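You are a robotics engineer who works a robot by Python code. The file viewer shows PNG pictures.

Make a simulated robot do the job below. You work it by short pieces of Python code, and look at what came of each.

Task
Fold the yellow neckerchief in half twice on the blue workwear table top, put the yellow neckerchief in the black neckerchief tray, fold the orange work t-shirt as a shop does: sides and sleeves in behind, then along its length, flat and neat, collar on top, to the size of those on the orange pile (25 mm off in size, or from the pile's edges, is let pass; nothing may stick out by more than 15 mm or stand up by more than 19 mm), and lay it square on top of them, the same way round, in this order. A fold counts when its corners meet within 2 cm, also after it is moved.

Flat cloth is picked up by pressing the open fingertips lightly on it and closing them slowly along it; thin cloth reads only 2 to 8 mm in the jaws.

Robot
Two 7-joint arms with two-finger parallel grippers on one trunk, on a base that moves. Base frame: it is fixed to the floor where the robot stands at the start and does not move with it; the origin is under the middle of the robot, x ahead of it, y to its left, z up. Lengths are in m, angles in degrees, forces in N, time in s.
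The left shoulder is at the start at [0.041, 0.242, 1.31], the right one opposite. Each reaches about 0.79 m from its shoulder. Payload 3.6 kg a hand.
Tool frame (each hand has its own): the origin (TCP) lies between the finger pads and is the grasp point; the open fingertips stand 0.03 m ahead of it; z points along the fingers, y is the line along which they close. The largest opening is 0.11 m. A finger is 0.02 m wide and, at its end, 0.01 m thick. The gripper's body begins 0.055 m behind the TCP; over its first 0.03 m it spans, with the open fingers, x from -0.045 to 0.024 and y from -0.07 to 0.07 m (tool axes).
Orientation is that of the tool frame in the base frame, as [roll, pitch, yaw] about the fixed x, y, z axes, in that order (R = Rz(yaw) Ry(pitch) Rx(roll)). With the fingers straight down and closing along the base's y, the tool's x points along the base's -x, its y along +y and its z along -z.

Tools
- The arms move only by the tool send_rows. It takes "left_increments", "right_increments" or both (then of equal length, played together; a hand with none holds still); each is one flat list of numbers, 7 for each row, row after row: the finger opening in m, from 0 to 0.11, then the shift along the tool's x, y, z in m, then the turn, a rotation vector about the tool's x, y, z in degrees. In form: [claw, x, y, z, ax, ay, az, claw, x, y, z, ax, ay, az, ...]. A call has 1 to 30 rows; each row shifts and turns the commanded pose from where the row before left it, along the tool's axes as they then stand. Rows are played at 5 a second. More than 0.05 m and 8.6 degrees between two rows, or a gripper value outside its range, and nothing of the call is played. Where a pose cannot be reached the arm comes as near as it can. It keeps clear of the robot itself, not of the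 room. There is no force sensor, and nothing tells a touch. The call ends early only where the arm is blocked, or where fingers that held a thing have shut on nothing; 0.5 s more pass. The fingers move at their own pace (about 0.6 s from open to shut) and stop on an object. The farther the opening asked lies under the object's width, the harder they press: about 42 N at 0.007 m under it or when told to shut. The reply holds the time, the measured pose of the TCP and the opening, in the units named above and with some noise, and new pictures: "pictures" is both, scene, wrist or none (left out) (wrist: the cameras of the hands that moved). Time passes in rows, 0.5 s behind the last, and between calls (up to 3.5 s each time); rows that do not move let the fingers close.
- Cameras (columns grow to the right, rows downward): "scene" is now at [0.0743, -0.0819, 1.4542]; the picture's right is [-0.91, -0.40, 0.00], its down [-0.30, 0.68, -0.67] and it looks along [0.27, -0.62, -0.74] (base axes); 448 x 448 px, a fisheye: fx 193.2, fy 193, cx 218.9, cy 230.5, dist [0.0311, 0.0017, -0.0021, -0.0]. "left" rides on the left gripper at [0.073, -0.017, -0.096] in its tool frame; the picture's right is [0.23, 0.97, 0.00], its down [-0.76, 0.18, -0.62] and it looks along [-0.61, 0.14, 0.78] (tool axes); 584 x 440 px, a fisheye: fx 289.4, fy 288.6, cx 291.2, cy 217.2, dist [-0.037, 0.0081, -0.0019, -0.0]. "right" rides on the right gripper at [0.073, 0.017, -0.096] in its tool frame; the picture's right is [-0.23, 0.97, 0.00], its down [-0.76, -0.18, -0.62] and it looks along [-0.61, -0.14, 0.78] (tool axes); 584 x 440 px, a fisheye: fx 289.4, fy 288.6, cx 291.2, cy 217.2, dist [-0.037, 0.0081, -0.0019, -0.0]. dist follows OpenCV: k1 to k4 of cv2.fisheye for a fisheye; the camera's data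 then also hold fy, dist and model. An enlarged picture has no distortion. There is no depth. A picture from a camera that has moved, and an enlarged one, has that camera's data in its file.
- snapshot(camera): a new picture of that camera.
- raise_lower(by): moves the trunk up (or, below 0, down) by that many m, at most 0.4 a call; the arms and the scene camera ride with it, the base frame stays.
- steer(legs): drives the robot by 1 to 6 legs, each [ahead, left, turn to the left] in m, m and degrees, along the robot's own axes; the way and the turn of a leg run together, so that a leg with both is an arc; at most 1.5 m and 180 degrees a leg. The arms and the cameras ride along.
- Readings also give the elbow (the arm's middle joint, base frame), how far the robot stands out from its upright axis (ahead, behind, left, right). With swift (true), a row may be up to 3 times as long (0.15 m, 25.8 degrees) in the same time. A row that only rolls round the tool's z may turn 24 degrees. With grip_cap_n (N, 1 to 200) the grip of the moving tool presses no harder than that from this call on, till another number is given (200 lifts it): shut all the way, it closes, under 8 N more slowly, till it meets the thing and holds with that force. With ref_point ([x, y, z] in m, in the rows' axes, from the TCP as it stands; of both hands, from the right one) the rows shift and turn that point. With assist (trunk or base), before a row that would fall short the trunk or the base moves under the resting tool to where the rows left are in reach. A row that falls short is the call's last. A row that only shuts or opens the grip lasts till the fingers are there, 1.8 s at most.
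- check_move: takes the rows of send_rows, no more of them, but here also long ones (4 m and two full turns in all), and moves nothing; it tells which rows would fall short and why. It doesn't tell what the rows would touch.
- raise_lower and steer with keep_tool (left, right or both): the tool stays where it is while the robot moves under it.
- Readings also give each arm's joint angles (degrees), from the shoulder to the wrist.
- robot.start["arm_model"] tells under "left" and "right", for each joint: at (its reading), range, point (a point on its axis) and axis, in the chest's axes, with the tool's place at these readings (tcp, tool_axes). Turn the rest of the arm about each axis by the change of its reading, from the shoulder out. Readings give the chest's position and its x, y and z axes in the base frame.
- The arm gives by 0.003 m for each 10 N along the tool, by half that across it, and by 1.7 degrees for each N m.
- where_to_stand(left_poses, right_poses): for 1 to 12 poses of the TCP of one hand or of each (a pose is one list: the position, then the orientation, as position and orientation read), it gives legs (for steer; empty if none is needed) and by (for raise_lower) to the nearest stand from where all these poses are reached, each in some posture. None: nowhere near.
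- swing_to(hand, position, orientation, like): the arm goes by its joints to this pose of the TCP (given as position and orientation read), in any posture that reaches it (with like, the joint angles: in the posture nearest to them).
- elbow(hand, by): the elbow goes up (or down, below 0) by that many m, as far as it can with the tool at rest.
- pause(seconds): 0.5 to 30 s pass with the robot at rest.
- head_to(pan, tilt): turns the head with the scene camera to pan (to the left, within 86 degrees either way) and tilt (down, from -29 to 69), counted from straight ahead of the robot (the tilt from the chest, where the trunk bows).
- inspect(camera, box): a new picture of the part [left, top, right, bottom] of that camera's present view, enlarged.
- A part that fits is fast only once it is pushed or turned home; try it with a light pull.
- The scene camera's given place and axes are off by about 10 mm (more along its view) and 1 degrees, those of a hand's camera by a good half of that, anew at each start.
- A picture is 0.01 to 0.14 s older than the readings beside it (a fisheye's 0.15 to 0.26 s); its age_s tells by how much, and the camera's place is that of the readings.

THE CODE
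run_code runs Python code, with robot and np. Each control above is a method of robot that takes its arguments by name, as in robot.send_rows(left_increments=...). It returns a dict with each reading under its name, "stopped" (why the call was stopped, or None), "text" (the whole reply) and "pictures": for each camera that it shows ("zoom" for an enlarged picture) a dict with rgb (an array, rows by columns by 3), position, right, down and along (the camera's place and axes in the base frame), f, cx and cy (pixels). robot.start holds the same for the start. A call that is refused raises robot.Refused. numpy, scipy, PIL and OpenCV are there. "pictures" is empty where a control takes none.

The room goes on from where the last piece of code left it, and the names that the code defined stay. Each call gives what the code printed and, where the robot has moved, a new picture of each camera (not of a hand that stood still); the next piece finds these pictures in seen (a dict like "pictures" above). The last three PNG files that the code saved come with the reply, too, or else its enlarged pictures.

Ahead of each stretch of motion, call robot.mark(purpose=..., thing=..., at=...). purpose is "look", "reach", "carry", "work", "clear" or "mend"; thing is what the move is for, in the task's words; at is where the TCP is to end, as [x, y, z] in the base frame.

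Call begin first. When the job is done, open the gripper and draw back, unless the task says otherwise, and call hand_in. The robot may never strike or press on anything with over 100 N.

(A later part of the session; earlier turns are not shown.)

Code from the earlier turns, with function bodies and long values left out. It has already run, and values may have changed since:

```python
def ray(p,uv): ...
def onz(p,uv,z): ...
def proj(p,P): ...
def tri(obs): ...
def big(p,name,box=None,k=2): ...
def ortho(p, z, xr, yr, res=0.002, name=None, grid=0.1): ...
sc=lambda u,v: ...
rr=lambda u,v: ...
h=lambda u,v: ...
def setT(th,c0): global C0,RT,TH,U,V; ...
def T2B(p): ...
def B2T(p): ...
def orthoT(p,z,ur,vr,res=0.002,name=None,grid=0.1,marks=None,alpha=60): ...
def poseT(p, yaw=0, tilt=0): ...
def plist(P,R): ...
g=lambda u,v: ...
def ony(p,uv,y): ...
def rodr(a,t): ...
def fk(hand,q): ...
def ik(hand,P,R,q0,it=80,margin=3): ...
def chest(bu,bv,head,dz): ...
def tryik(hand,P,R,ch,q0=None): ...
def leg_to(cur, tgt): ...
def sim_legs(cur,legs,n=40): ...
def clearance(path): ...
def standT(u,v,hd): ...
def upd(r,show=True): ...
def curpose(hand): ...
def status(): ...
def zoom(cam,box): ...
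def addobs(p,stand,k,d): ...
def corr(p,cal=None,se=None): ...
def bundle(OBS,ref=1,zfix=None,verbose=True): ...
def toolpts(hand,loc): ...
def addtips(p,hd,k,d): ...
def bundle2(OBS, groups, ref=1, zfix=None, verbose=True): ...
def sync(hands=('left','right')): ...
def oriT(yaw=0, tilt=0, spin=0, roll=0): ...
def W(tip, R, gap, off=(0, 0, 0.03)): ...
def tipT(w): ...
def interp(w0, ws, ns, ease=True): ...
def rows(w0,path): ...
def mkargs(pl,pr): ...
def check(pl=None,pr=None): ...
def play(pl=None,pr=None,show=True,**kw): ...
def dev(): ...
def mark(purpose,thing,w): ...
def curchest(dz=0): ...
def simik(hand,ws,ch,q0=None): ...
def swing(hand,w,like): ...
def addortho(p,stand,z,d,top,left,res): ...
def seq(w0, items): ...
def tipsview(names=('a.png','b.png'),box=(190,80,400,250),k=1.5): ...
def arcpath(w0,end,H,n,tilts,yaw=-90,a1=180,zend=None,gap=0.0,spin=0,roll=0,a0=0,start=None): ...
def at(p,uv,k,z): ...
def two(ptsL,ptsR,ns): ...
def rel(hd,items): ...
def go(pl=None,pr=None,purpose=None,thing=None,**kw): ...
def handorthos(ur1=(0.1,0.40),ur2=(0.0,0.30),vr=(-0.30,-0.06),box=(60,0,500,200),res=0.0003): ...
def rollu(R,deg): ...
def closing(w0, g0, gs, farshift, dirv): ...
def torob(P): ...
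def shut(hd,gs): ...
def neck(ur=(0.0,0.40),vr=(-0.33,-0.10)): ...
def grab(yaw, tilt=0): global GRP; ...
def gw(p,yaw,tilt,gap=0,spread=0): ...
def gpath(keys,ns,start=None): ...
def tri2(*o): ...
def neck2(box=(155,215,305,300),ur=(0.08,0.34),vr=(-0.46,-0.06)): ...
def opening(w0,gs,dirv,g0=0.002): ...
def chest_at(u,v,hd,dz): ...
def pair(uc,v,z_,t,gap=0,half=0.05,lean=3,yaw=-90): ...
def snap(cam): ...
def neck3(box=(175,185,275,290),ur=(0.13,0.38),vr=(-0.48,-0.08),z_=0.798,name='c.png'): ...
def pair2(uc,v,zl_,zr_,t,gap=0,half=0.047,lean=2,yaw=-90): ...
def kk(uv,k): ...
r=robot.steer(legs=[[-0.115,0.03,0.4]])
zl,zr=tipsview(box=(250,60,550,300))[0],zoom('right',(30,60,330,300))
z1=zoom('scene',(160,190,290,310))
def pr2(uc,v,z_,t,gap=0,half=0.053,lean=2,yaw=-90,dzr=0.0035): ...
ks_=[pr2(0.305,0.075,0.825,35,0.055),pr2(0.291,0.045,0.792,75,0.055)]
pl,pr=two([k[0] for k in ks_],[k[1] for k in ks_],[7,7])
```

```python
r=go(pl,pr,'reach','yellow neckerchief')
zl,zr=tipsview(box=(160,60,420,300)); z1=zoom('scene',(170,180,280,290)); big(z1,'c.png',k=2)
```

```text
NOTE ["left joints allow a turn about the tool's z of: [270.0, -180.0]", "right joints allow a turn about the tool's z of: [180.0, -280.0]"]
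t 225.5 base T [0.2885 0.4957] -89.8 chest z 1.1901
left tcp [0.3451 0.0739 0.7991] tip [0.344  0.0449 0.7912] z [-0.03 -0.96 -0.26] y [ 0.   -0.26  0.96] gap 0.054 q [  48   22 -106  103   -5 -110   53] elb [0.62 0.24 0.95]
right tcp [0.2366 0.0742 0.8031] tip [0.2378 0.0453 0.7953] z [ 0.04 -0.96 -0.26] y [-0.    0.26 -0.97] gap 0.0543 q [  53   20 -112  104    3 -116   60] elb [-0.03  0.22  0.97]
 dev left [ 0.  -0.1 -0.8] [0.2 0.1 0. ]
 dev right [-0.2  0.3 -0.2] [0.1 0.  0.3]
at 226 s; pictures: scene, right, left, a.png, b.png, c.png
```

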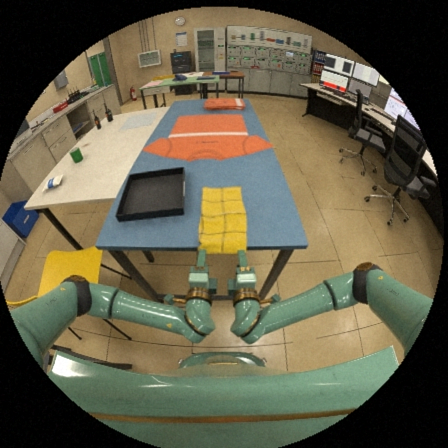

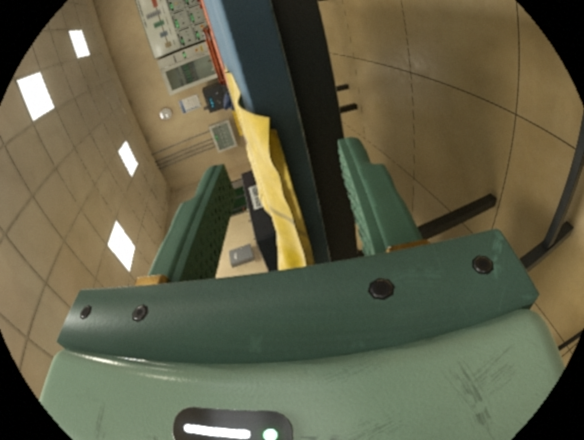

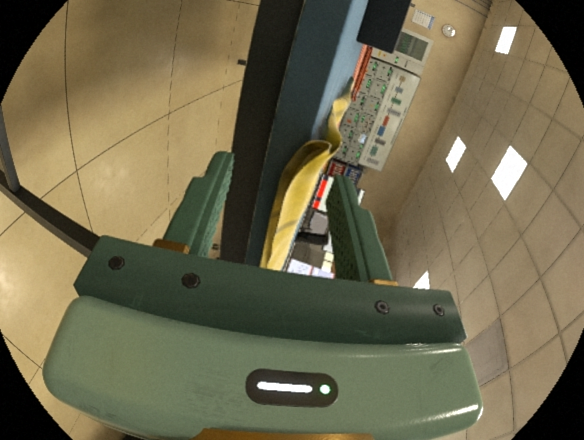

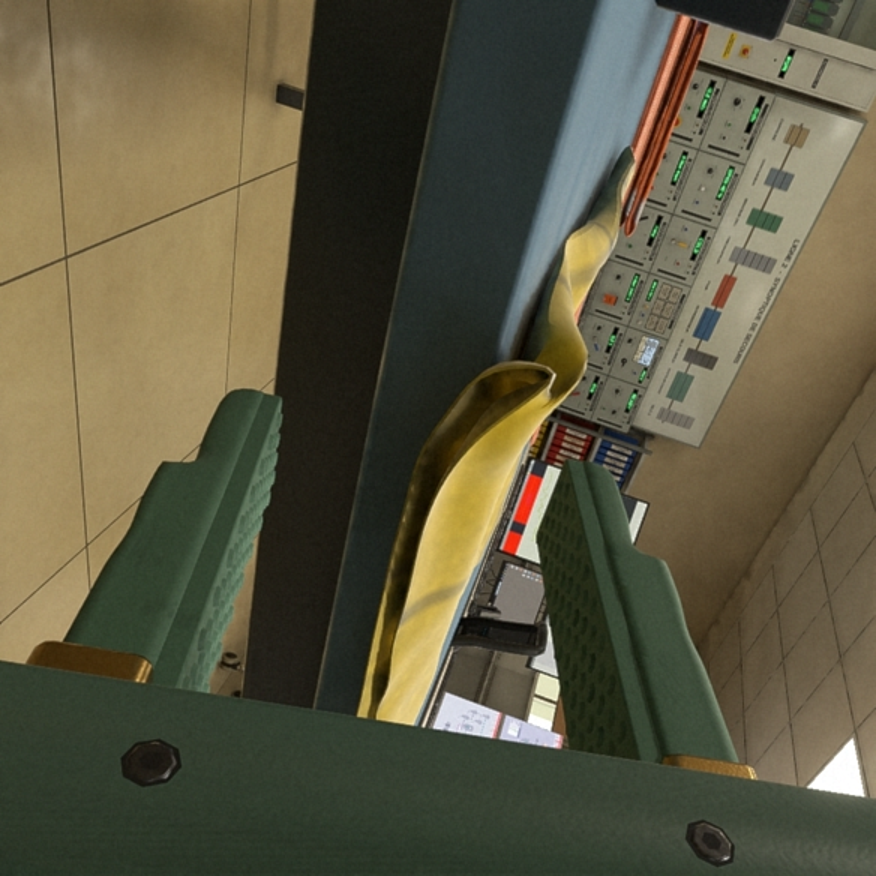

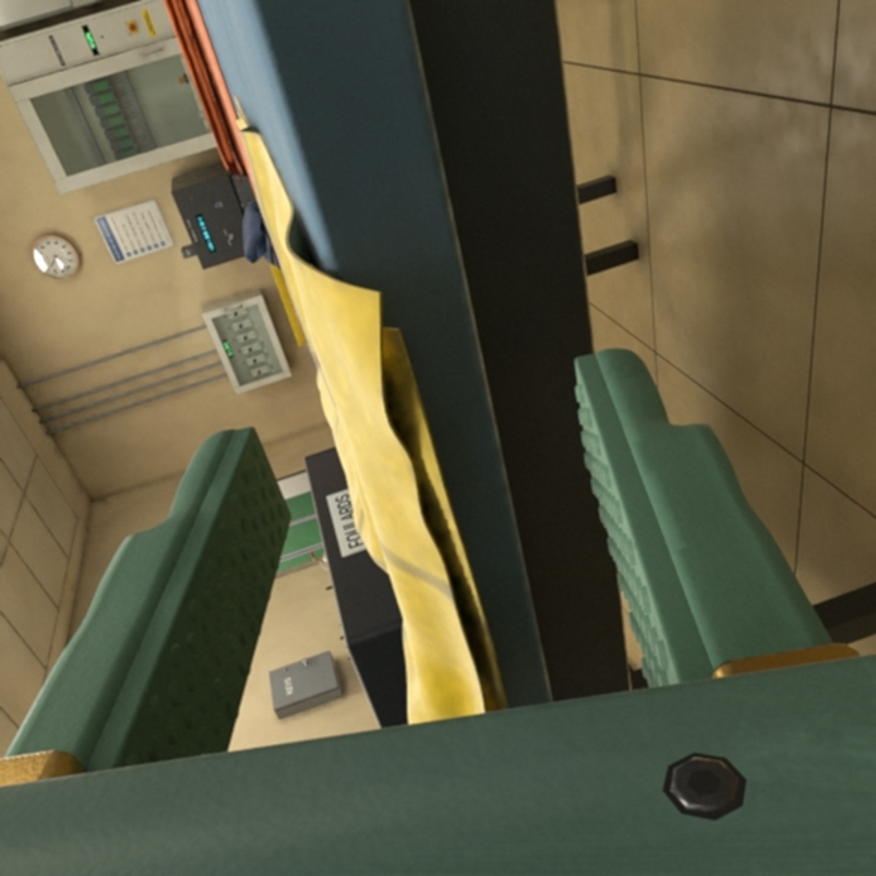

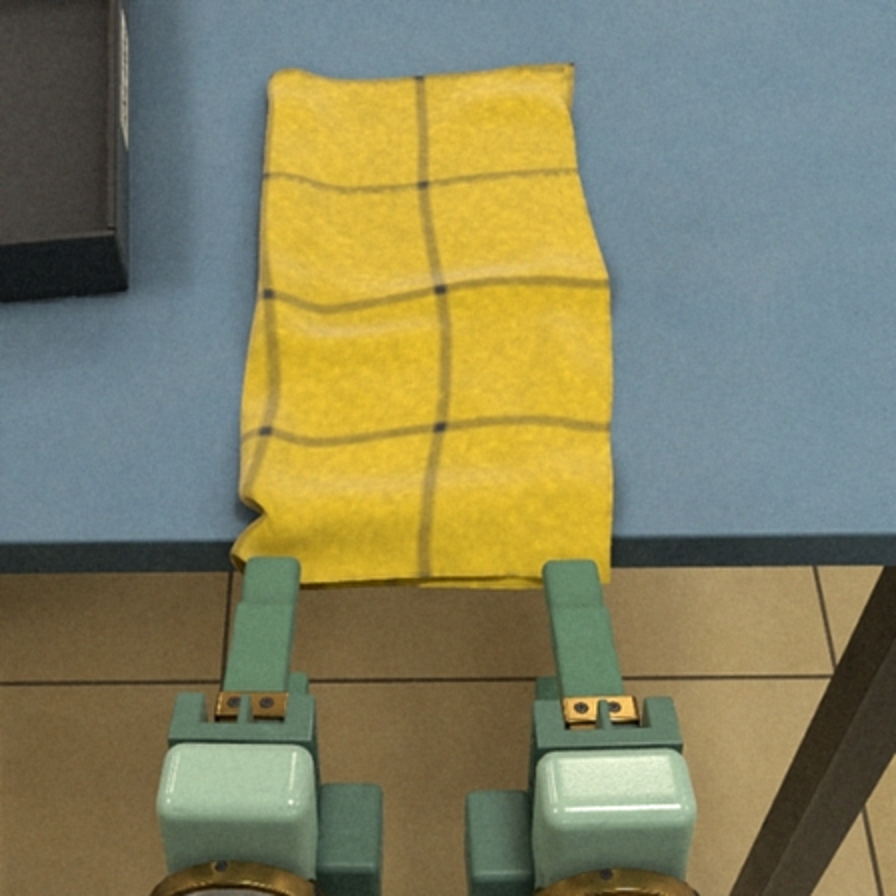

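```python
print('R top',tri2((zr,(381,291),1.5),(z1,(610,582),2)))
print('quarter top',tri2((zr,(452,593),1.5),(z1,(424,577),2)), tri2((zl,(402,625),1.5),(z1,(424,577),2)))
print('L crease end',tri2((zl,(553,374),1.5),(z1,(231,555),2)))
print('table edge scene',at(z1,(700,537),2,0.795).round(4),at(z1,(150,541),2,0.795).round(4))
def on_v(p_,uv,k,v):
    a_=at(p_,uv,k,0.7); c_=B2T(corr(p_)['position']); t=(v-c_[1])/(a_[1]-c_[1]); return c_+t*(a_-c_)
for v_ in (0.02,0.025,0.03):
    print(v_,'R bottom',on_v(zr,(399,328),1.5,v_).round(4),on_v(zr,(440,470),1.5,v_).round(4),'L bottom',on_v(zl,(430,432),1.5,v_).round(4),on_v(zl,(398,540),1.5,v_).round(4),on_v(zl,(480,372),1.5,v_).round(4))
for v_ in (0.0,0.005):
    print(v_,'table top edge R',on_v(zr,(300,170),1.5,v_).round(4),'lower',on_v(zr,(448,200),1.5,v_).round(4),'L',on_v(zl,(540,200),1.5,v_).round(4),on_v(zl,(410,200),1.5,v_).round(4))
```

```text
R top (array([0.2145, 0.0257, 0.7921]), array([0.002, 0.002]))
quarter top (array([0.2885, 0.0245, 0.7948]), array([0.001, 0.001])) (array([0.2872, 0.0249, 0.7953]), array([0.0011, 0.0011]))
L crease end (array([0.3641, 0.0224, 0.8096]), array([0.0005, 0.0005]))
table edge scene [0.1745 0.0052 0.795 ] [0.4005 0.0062 0.795 ]
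0.02 R bottom [0.2262 0.02   0.7893] [0.2592 0.02   0.7888] L bottom [0.3401 0.02   0.7878] [0.3081 0.02   0.7871] [0.3576 0.02   0.7948]
0.025 R bottom [0.2242 0.025  0.7899] [0.2561 0.025  0.7894] L bottom [0.3429 0.025  0.7886] [0.312  0.025  0.7879] [0.3599 0.025  0.7953]
0.03 R bottom [0.2222 0.03   0.7905] [0.2529 0.03   0.79  ] L bottom [0.3458 0.03   0.7894] [0.3159 0.03   0.7887] [0.3622 0.03   0.7959]
0.0 table top edge R [0.1991 0.     0.7972] lower [0.2123 0.     0.7706] L [0.3883 0.     0.7942] [0.3799 0.     0.7675]
0.005 table top edge R [0.1982 0.005  0.7974] lower [0.211  0.005  0.7716] L [0.3894 0.005  0.7947] [0.3813 0.005  0.7688]
at 226 s; pictures: none, as the robot has not moved
```

```python
T_=82
def flat(uc,vlow,zc,t,gap,half=0.0525,**kw):
    # vlow: where the lower fingertip ends (v); zc: height of the middle between the fingertips
    return pr2(uc,vlow-gap/2*np.cos(np.radians(t)),zc,t,gap,half,**kw)
ks_=[flat(0.2915,0.03,0.7955,80,0.046,dzr=0.003),flat(0.2915,0.0095,0.7965,T_,0.044,dzr=0.003)]
pl,pr=two([k[0] for k in ks_],[k[1] for k in ks_],[2,4])
for g_ in [0.036,0.028,0.02,0.012,0.006,0,0]:
    a_,b_=flat(0.2915,0.0095,0.7965,T_,g_,dzr=0.003); pl.append(a_); pr.append(b_)
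r=go(pl,pr,'reach','yellow neckerchief')
zl,zr=tipsview(box=(190,70,390,260)); z1=zoom('scene',(170,180,280,290)); big(z1,'c.png',k=2)
```

```text
NOTE ["left joints allow a turn about the tool's z of: [270.0, -160.0]", "right joints allow a turn about the tool's z of: [160.0, -270.0]"]
t 230.0 base T [0.2885 0.4957] -89.8 chest z 1.19
left tcp [0.3449 0.0398 0.8036] tip [0.3439 0.0101 0.7999] z [-0.03 -0.99 -0.12] y [-0.   -0.12  0.99] gap 0.0022 q [  51   20 -108   95  -10 -108   57] elb [0.61 0.23 0.96]
right tcp [0.2376 0.0394 0.8049] tip [0.2387 0.0097 0.8011] z [ 0.04 -0.99 -0.13] y [-0.    0.13 -0.99] gap 0.0022 q [  56   18 -114   95   -3 -114   63] elb [-0.02  0.21  0.97]
 dev left [-0.1  0.6  3.4] [-0.9 -0.1 -0. ]
 dev right [-0.3  0.2  1.6] [-0.8  0.   0.1]
at 230 s; pictures: scene, right, left, a.png, b.png, c.png
```

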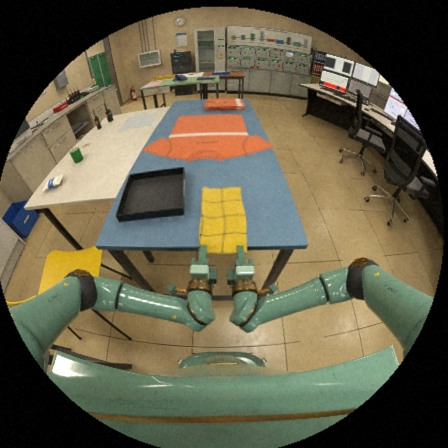

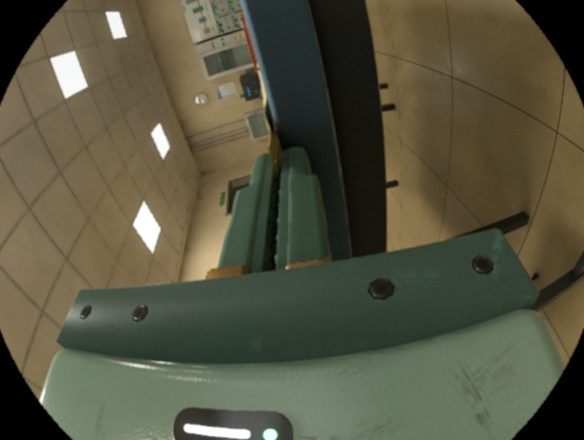

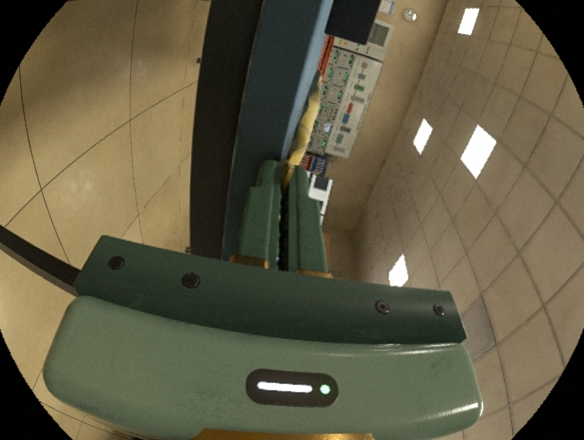

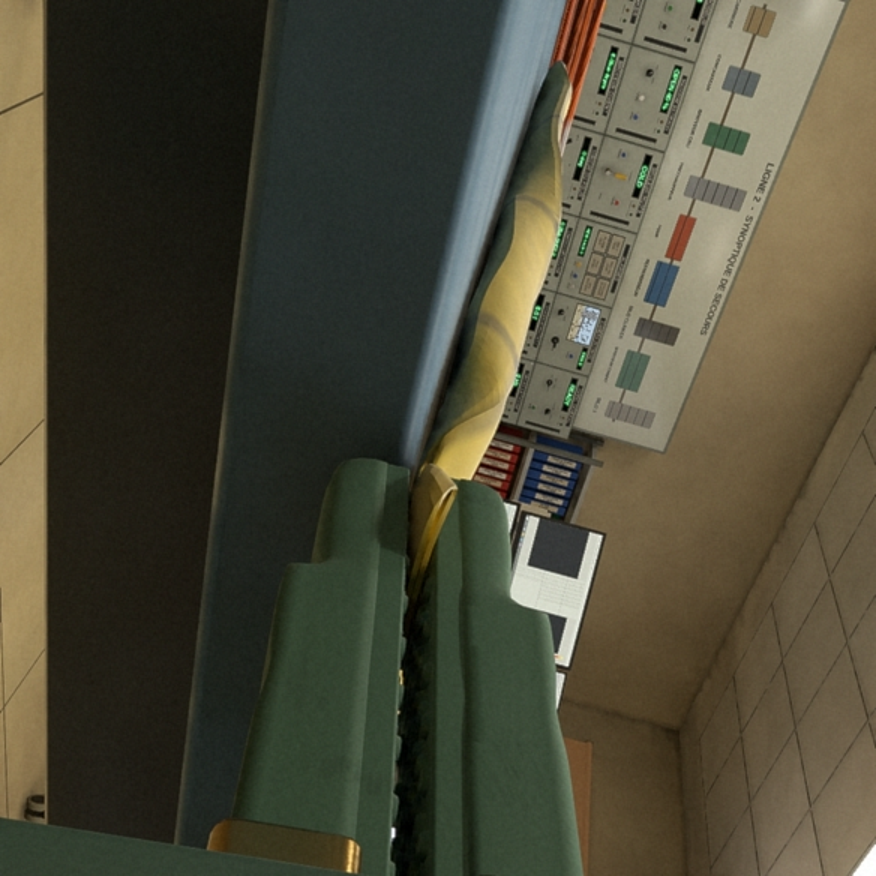

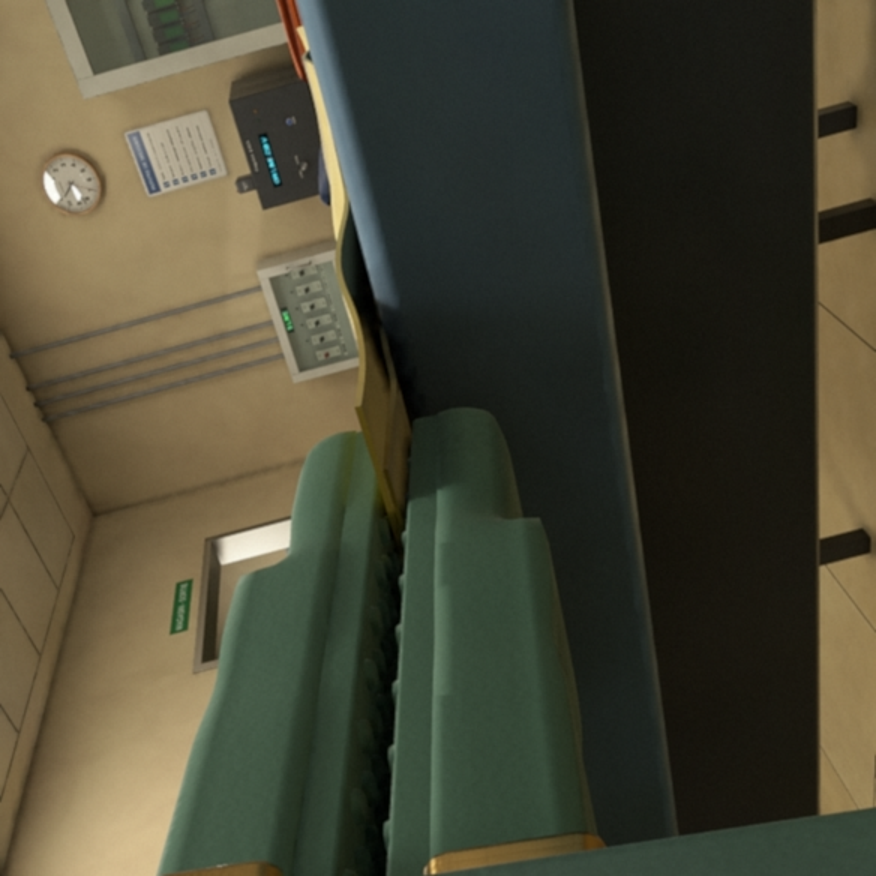

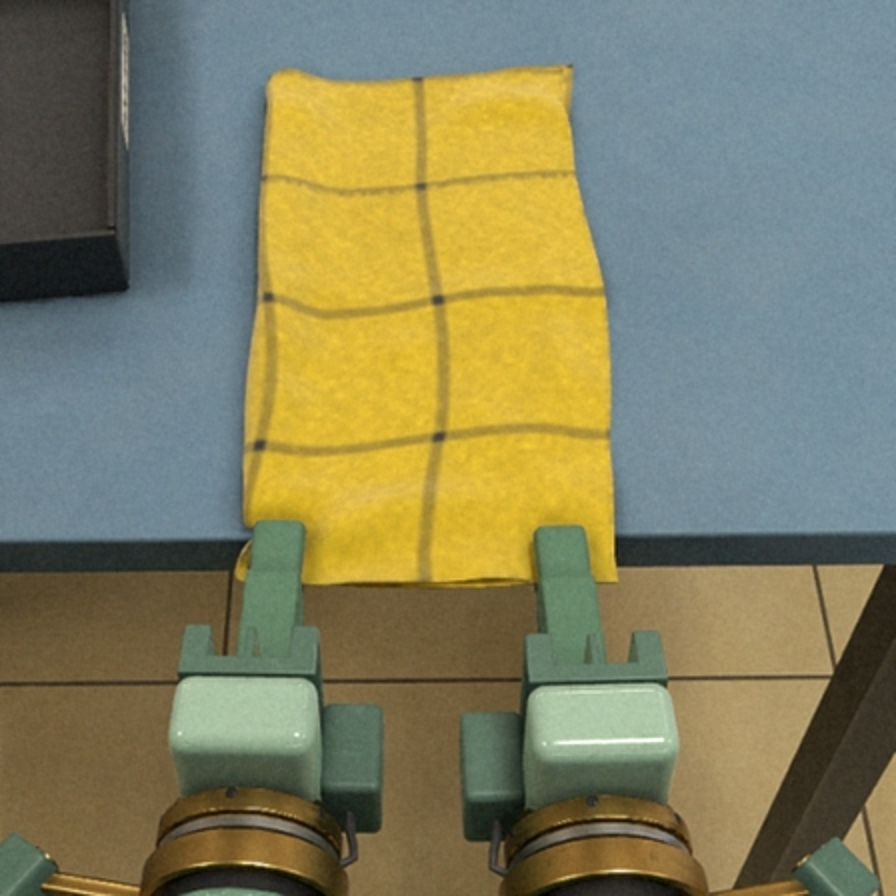

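```python
m_=grab(-90,T_); print(m_)
uc=0.2915
pl,pr=gpath([([uc,0.012,0.815],-90,81),([uc,0.0,0.88],-90,72),([uc,-0.03,1.0],-90,55),([uc,-0.025,1.125],-90,42)],[2,3,5,7])
r=go(pl,pr,'work','yellow neckerchief')
z1=zoom('scene',(150,130,300,290)); big(z1,'c.png',k=2)
zl,zr=tipsview(box=(40,0,540,330))
```

```text
[0.2915 0.0095 0.798 ]
NOTE ["left joints allow a turn about the tool's z of: [220.0, -130.0]", "right joints allow a turn about the tool's z of: [130.0, -220.0]"]
t 233.9 base T [0.2885 0.4957] -89.8 chest z 1.1906
left tcp [ 0.3445 -0.0042  1.1454] tip [ 0.3435 -0.0241  1.123 ] z [-0.03 -0.66 -0.75] y [ 0.   -0.75  0.67] gap 0.0022 q [  93   20  -65  116  105 -140   42] elb [0.62 0.13 1.17]
right tcp [ 0.238  -0.0063  1.1479] tip [ 0.239  -0.0263  1.1256] z [ 0.03 -0.67 -0.74] y [-0.01  0.74 -0.67] gap 0.0022 q [  96   21  -68  116  104 -135   41] elb [-0.04  0.12  1.19]
 dev left [-0.5 -0.1 -0.8] [ 0.3 -0.1  0.2]
 dev right [-0.  -0.4 -0.5] [0.  0.3 0.2]
at 235 s; pictures: scene, right, left, c.png, a.png, b.png
```

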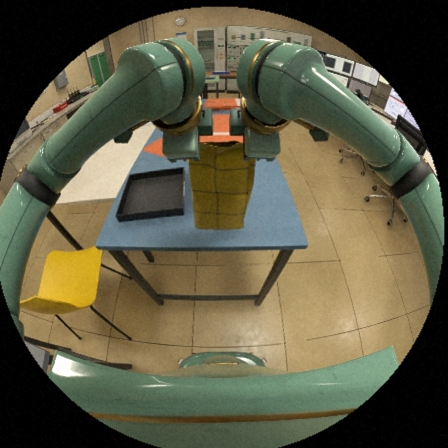

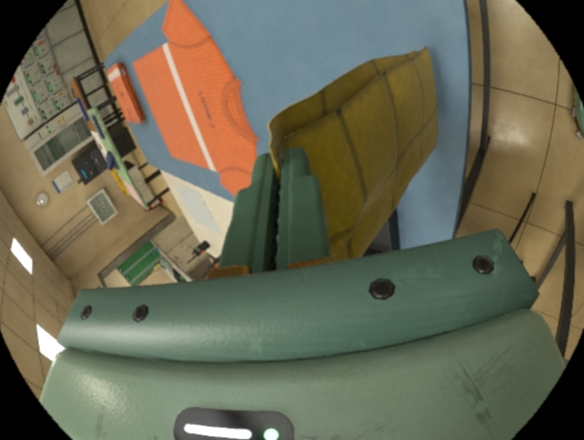

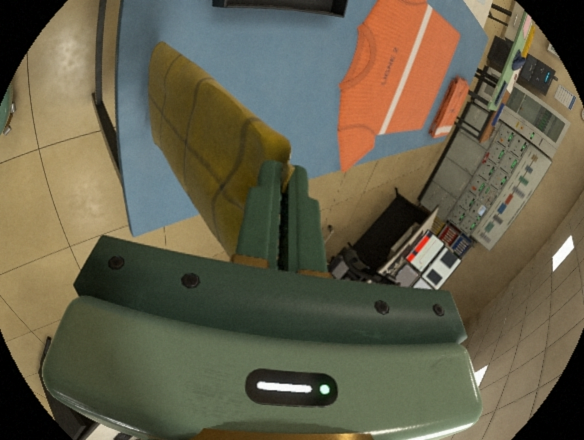

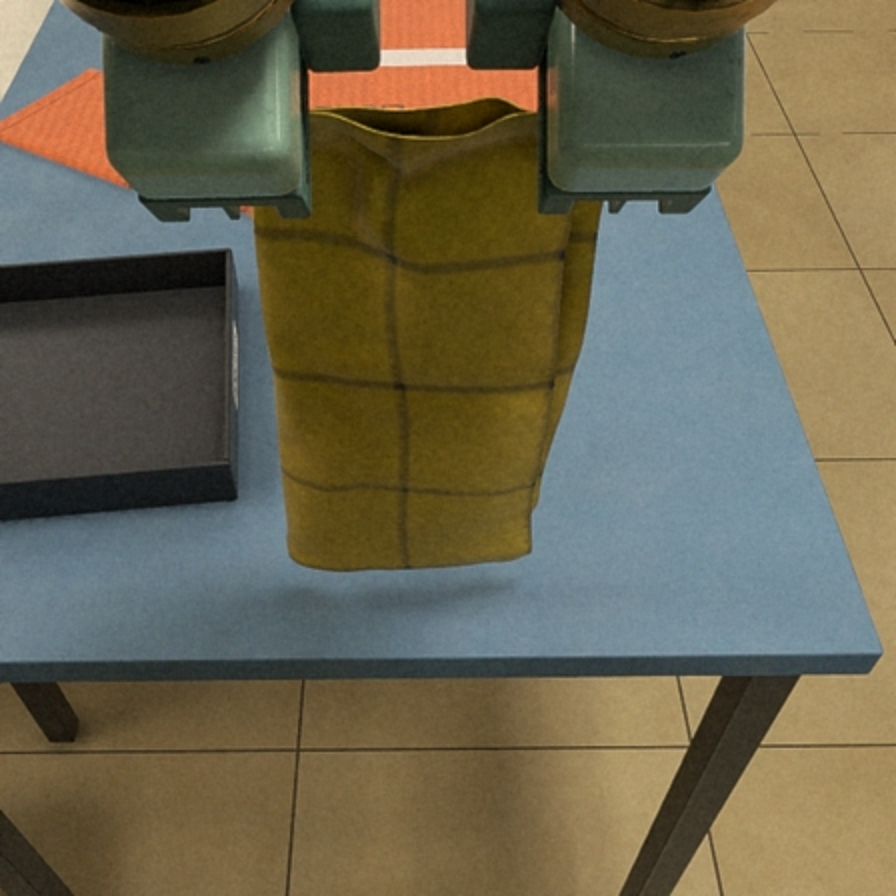

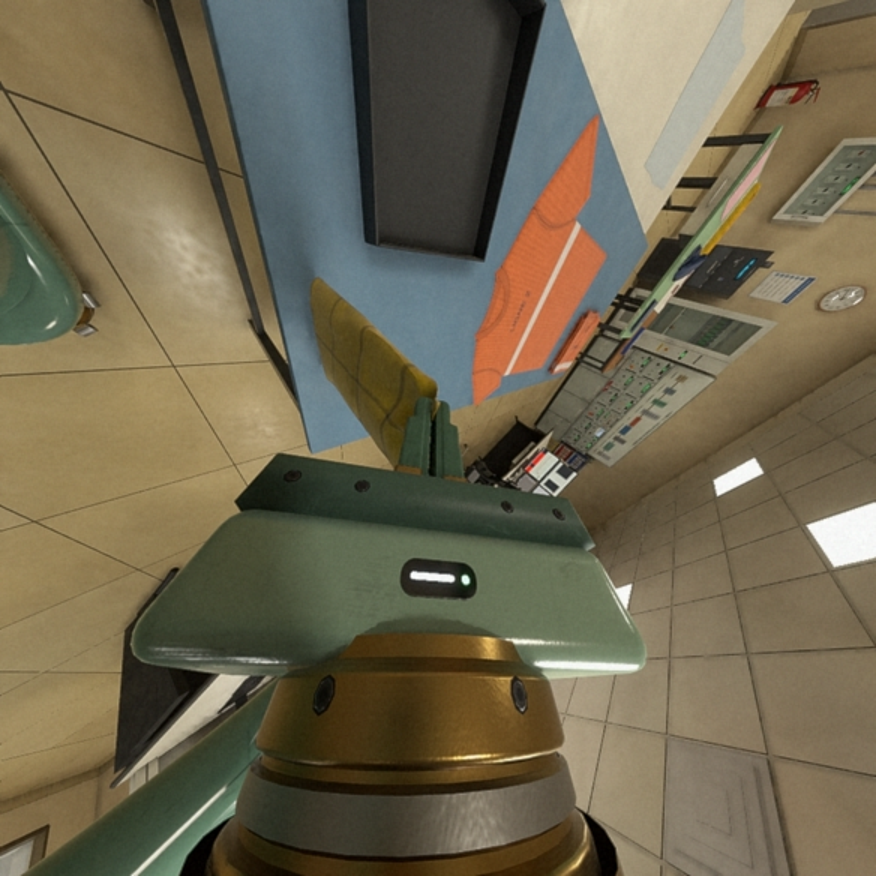

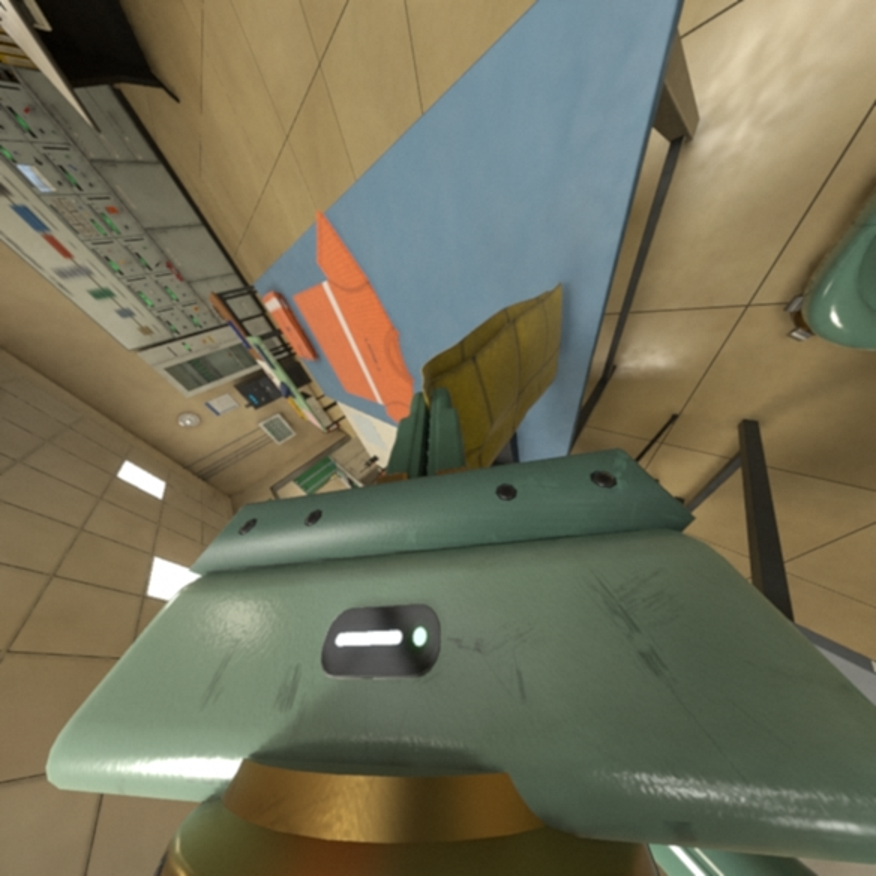

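```python
print(tri2((z1,(531,553),2),(zr,(560,285),1.5)),tri2((z1,(290,560),2),(zl,(316,277),1.5)))
pl,pr=gpath([([uc,-0.035,1.108],-90,42),([uc,-0.08,1.082],-90,42),([uc,-0.14,1.03],-90,42),([uc,-0.205,0.955],-90,42)],[2,3,4,6])
r=go(pl,pr,'work','yellow neckerchief')
z1=zoom('scene',(160,150,290,280)); big(z1,'c.png',k=2)
zl,zr=tipsview(box=(120,30,460,300))
```

```text
(array([ 0.2234, -0.0438,  0.8429]), array([0.0015, 0.0015])) (array([ 0.3747, -0.0434,  0.836 ]), array([0.0005, 0.0005]))
NOTE ["left joints allow a turn about the tool's z of: [170.0, -220.0]", "right joints allow a turn about the tool's z of: [220.0, -170.0]"]
t 238.9 base T [0.2885 0.4957] -89.8 chest z 1.1909
left tcp [ 0.3454 -0.1843  0.975 ] tip [ 0.3443 -0.2044  0.9527] z [-0.04 -0.67 -0.74] y [ 0.   -0.74  0.67] gap 0.0022 q [ 74  10 -63  72  54 -88 -11] elb [0.56 0.14 1.07]
right tcp [ 0.2374 -0.1857  0.9774] tip [ 0.2384 -0.2058  0.9551] z [ 0.04 -0.67 -0.74] y [-0.    0.74 -0.67] gap 0.0022 q [ 77  11 -68  72  56 -87  -9] elb [0.01 0.13 1.08]
 dev left [ 0.3 -0.3 -1.1] [0.  0.1 0. ]
 dev right [-0.6  0.2 -1. ] [ 0.  -0.   0.1]
at 239 s; pictures: scene, right, left, c.png, a.png, b.png
```

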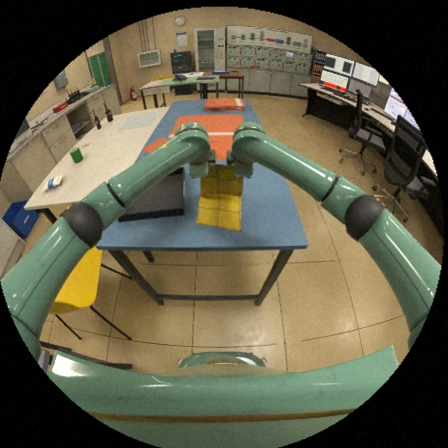

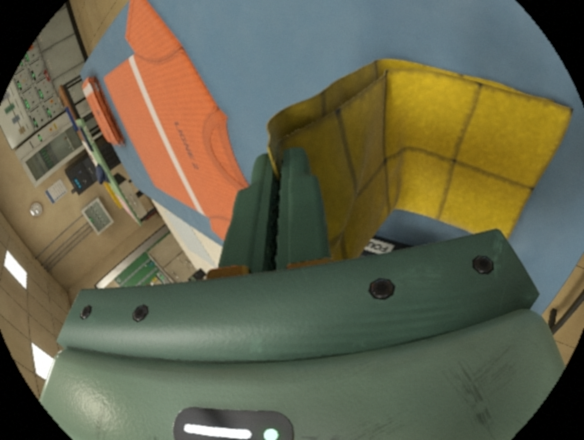

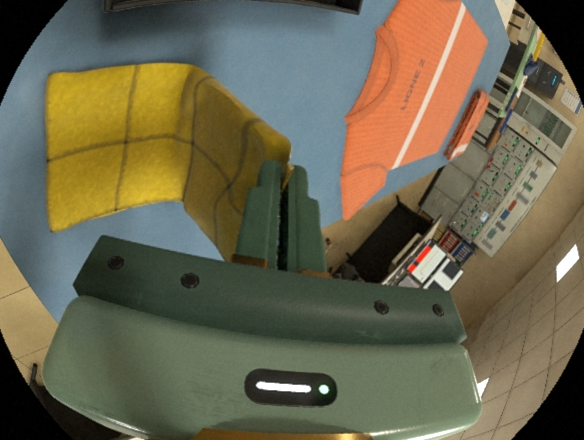

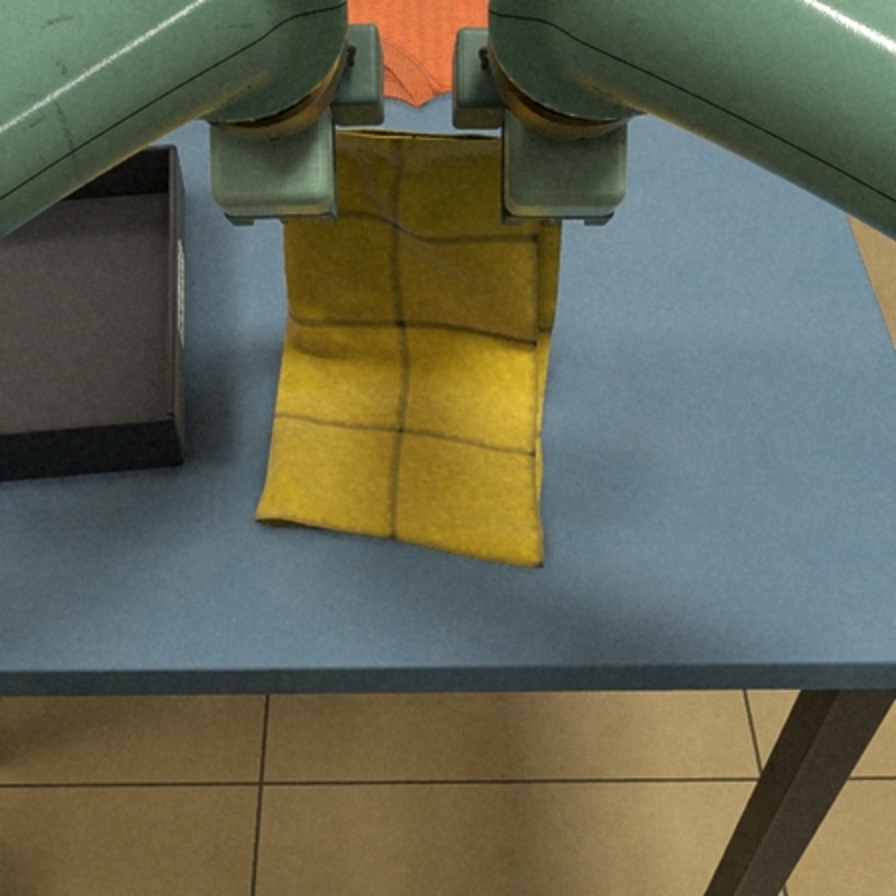

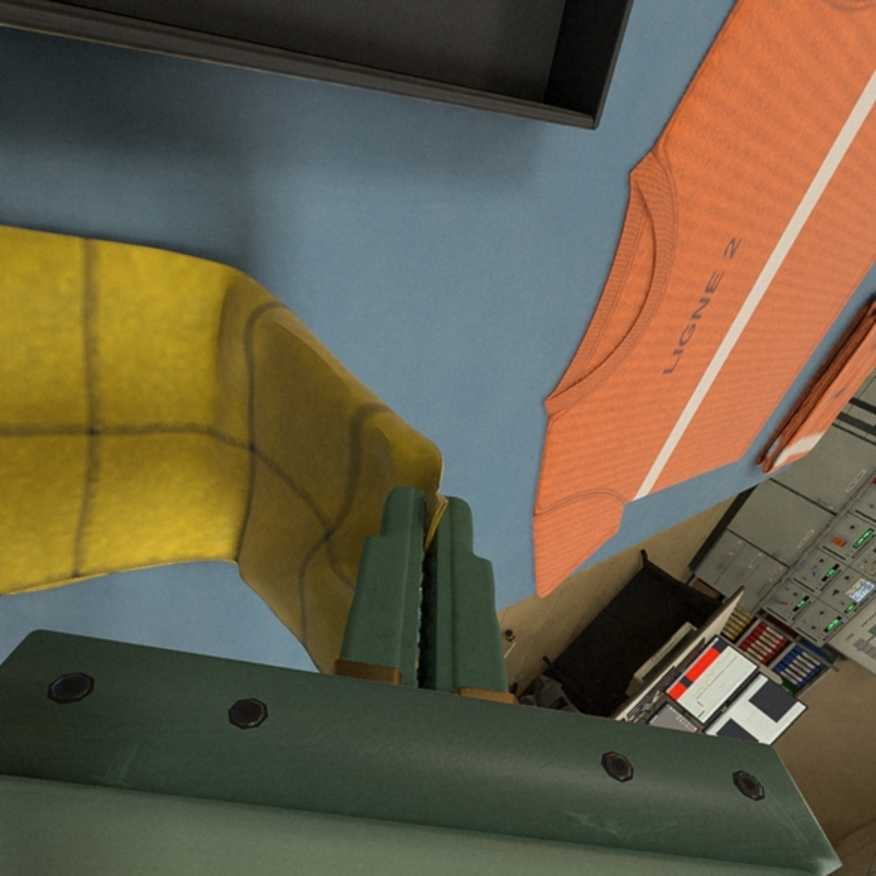

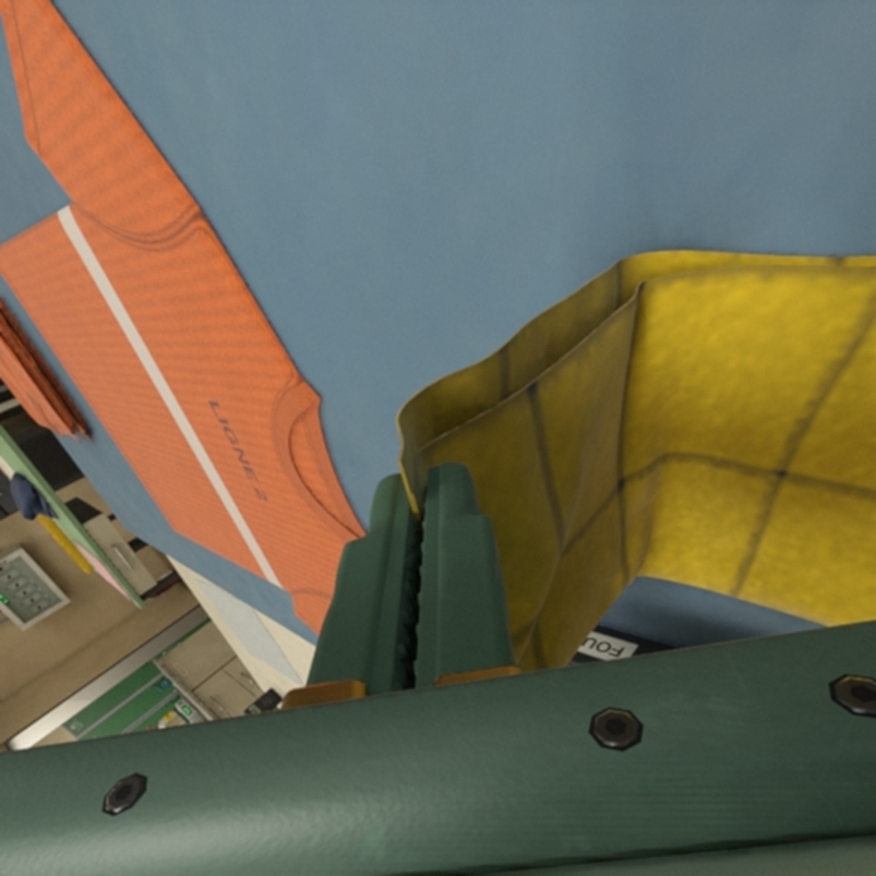

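```python
orthoT([corr(z1)],0.798,(0.18,0.42),(-0.26,0.0),0.0003,'c.png',grid=0.05)
zr2=zoom('right',(470,50,584,240)); zl2=zoom('left',(10,40,150,250))
big(zr2,'b.png',k=1.5); big(zl2,'a.png',k=1.5)
```

```text
at 239 s; pictures: c.png, b.png, a.png
```

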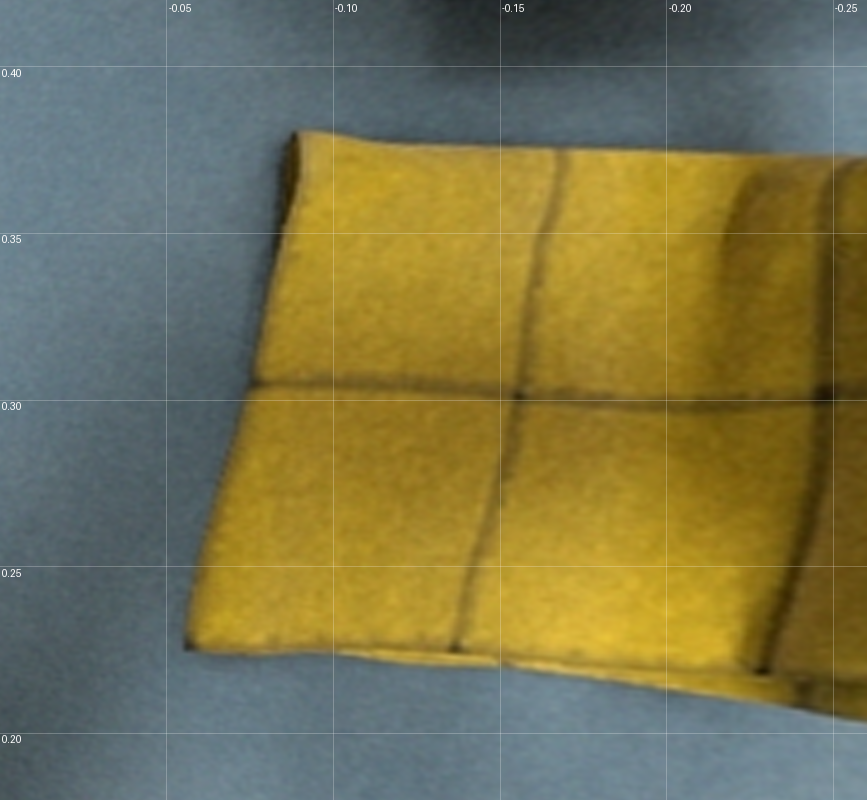

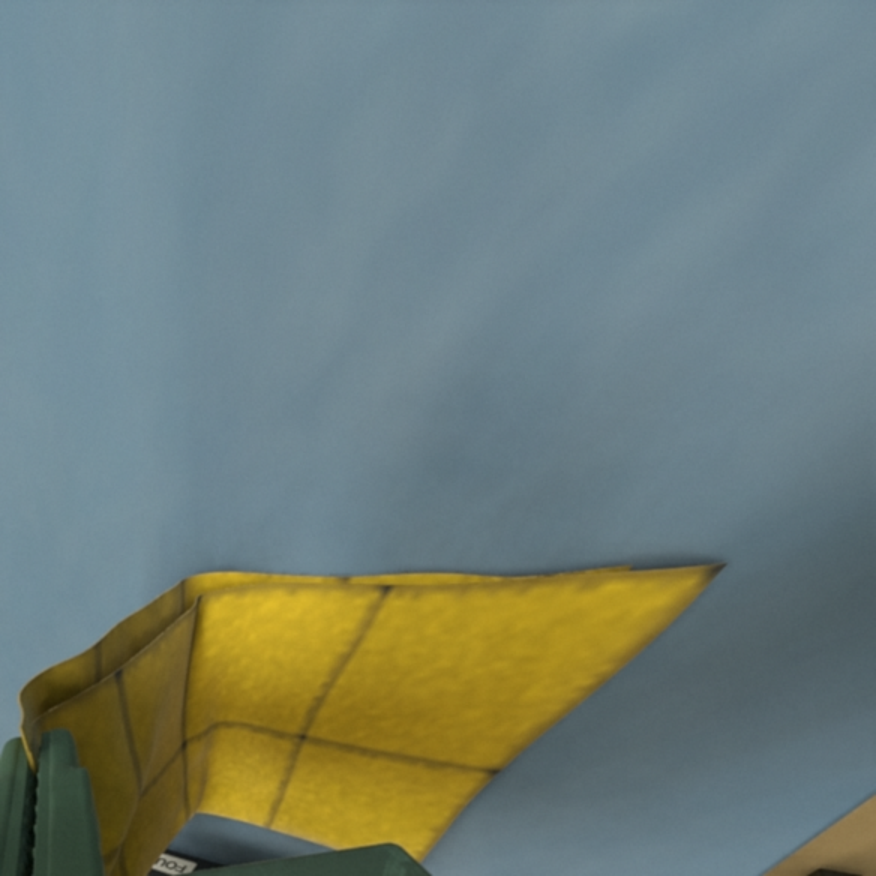

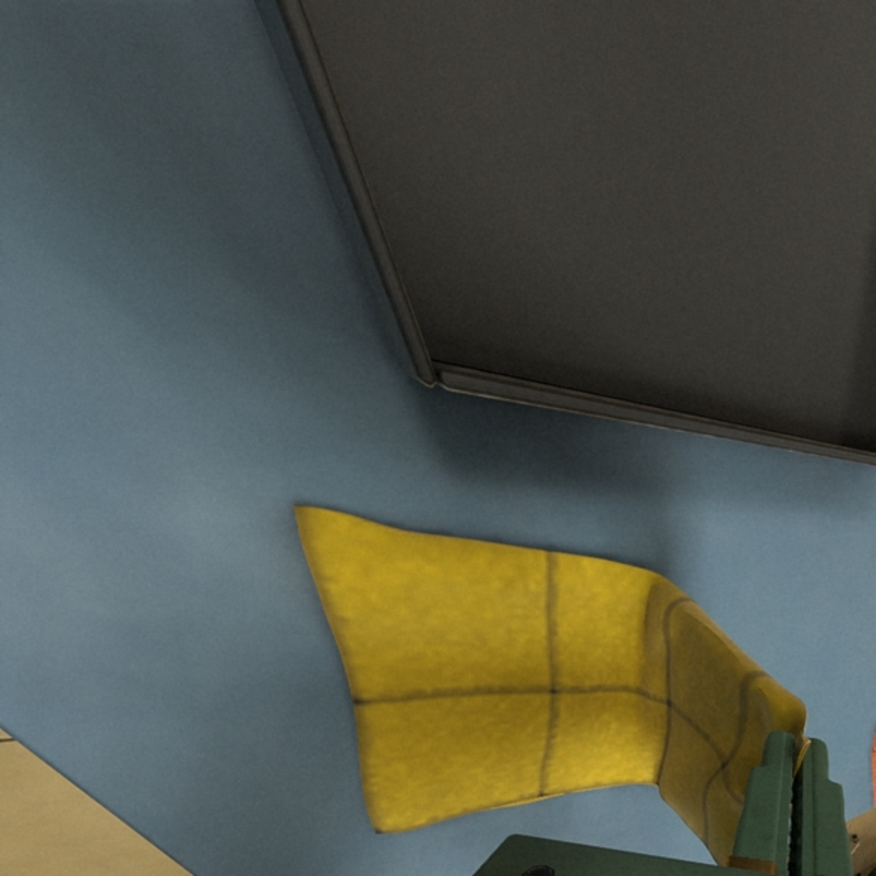

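```python
print('upper',at(zr2,(725,564),1.5,0.802).round(4),'under',at(zr2,(630,567),1.5,0.800).round(4))
print('marks upper',at(zr2,(388,587),1.5,0.802).round(4),'under',at(zr2,(347,578),1.5,0.800).round(4))
print('mid marks',tri2((zr2,(199,597),1.5),(z1,(535,343),2)),tri2((zr2,(185,580),1.5),(z1,(552,330),2)))
print('L end',at(zl2,(295,505),1.5,0.803).round(4))
z3=zoom('right',(500,75,584,135)); big(z3,'b.png',k=1.5)
```

```text
upper [ 0.2278 -0.0606  0.802 ] under [ 0.2274 -0.0776  0.8   ]
marks upper [ 0.2284 -0.1391  0.802 ] under [ 0.2244 -0.1549  0.8   ]
mid marks (array([ 0.2224, -0.215 ,  0.813 ]), array([0.0028, 0.0028])) (array([ 0.2125, -0.2195,  0.8193]), array([0.0029, 0.0029]))
L end [ 0.3813 -0.0895  0.803 ]
at 239 s; pictures: b.png
```

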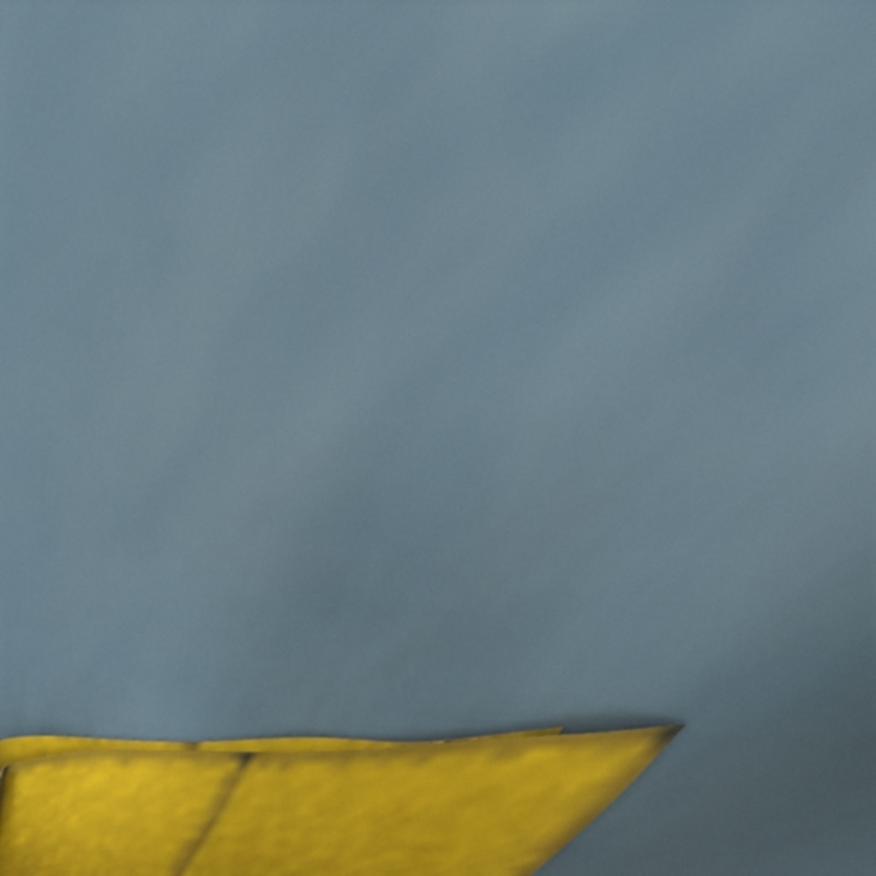

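```python
pl,pr=gpath([([uc,-0.14,1.03],-90,28),([uc,-0.07,1.095],-90,8),([uc,-0.03,1.122],-90,-10)],[4,4,5])
r=go(pl,pr,'mend','yellow neckerchief')
if r:
    z1=zoom('scene',(160,150,290,280)); big(z1,'c.png',k=2)
    zl,zr=tipsview(box=(190,10,390,200))
```

```text
NOTE ["left joints allow a turn about the tool's z of: [210.0, -160.0]", "right joints allow a turn about the tool's z of: [160.0, -210.0]"]
t 242.4 base T [0.2885 0.4957] -89.8 chest z 1.1897
left tcp [ 0.3451 -0.0345  1.1506] tip [ 0.344  -0.0293  1.1211] z [-0.04  0.18 -0.98] y [ 0.   -0.98 -0.18] gap 0.0022 q [ 109    9  -78   61  160 -145   25] elb [0.55 0.12 1.25]
right tcp [ 0.2377 -0.0375  1.1511] tip [ 0.2386 -0.0321  1.1216] z [ 0.03  0.18 -0.98] y [0.   0.98 0.18] gap 0.0022 q [ 110    9  -79   60  161 -145   24] elb [0.03 0.12 1.25]
 dev left [ 0.  -0.8 -1. ] [0.1 0.  0. ]
 dev right [-0.4 -0.6 -0.3] [ 0.4  0.3 -0.1]
at 243 s; pictures: scene, right, left, c.png, a.png, b.png
```

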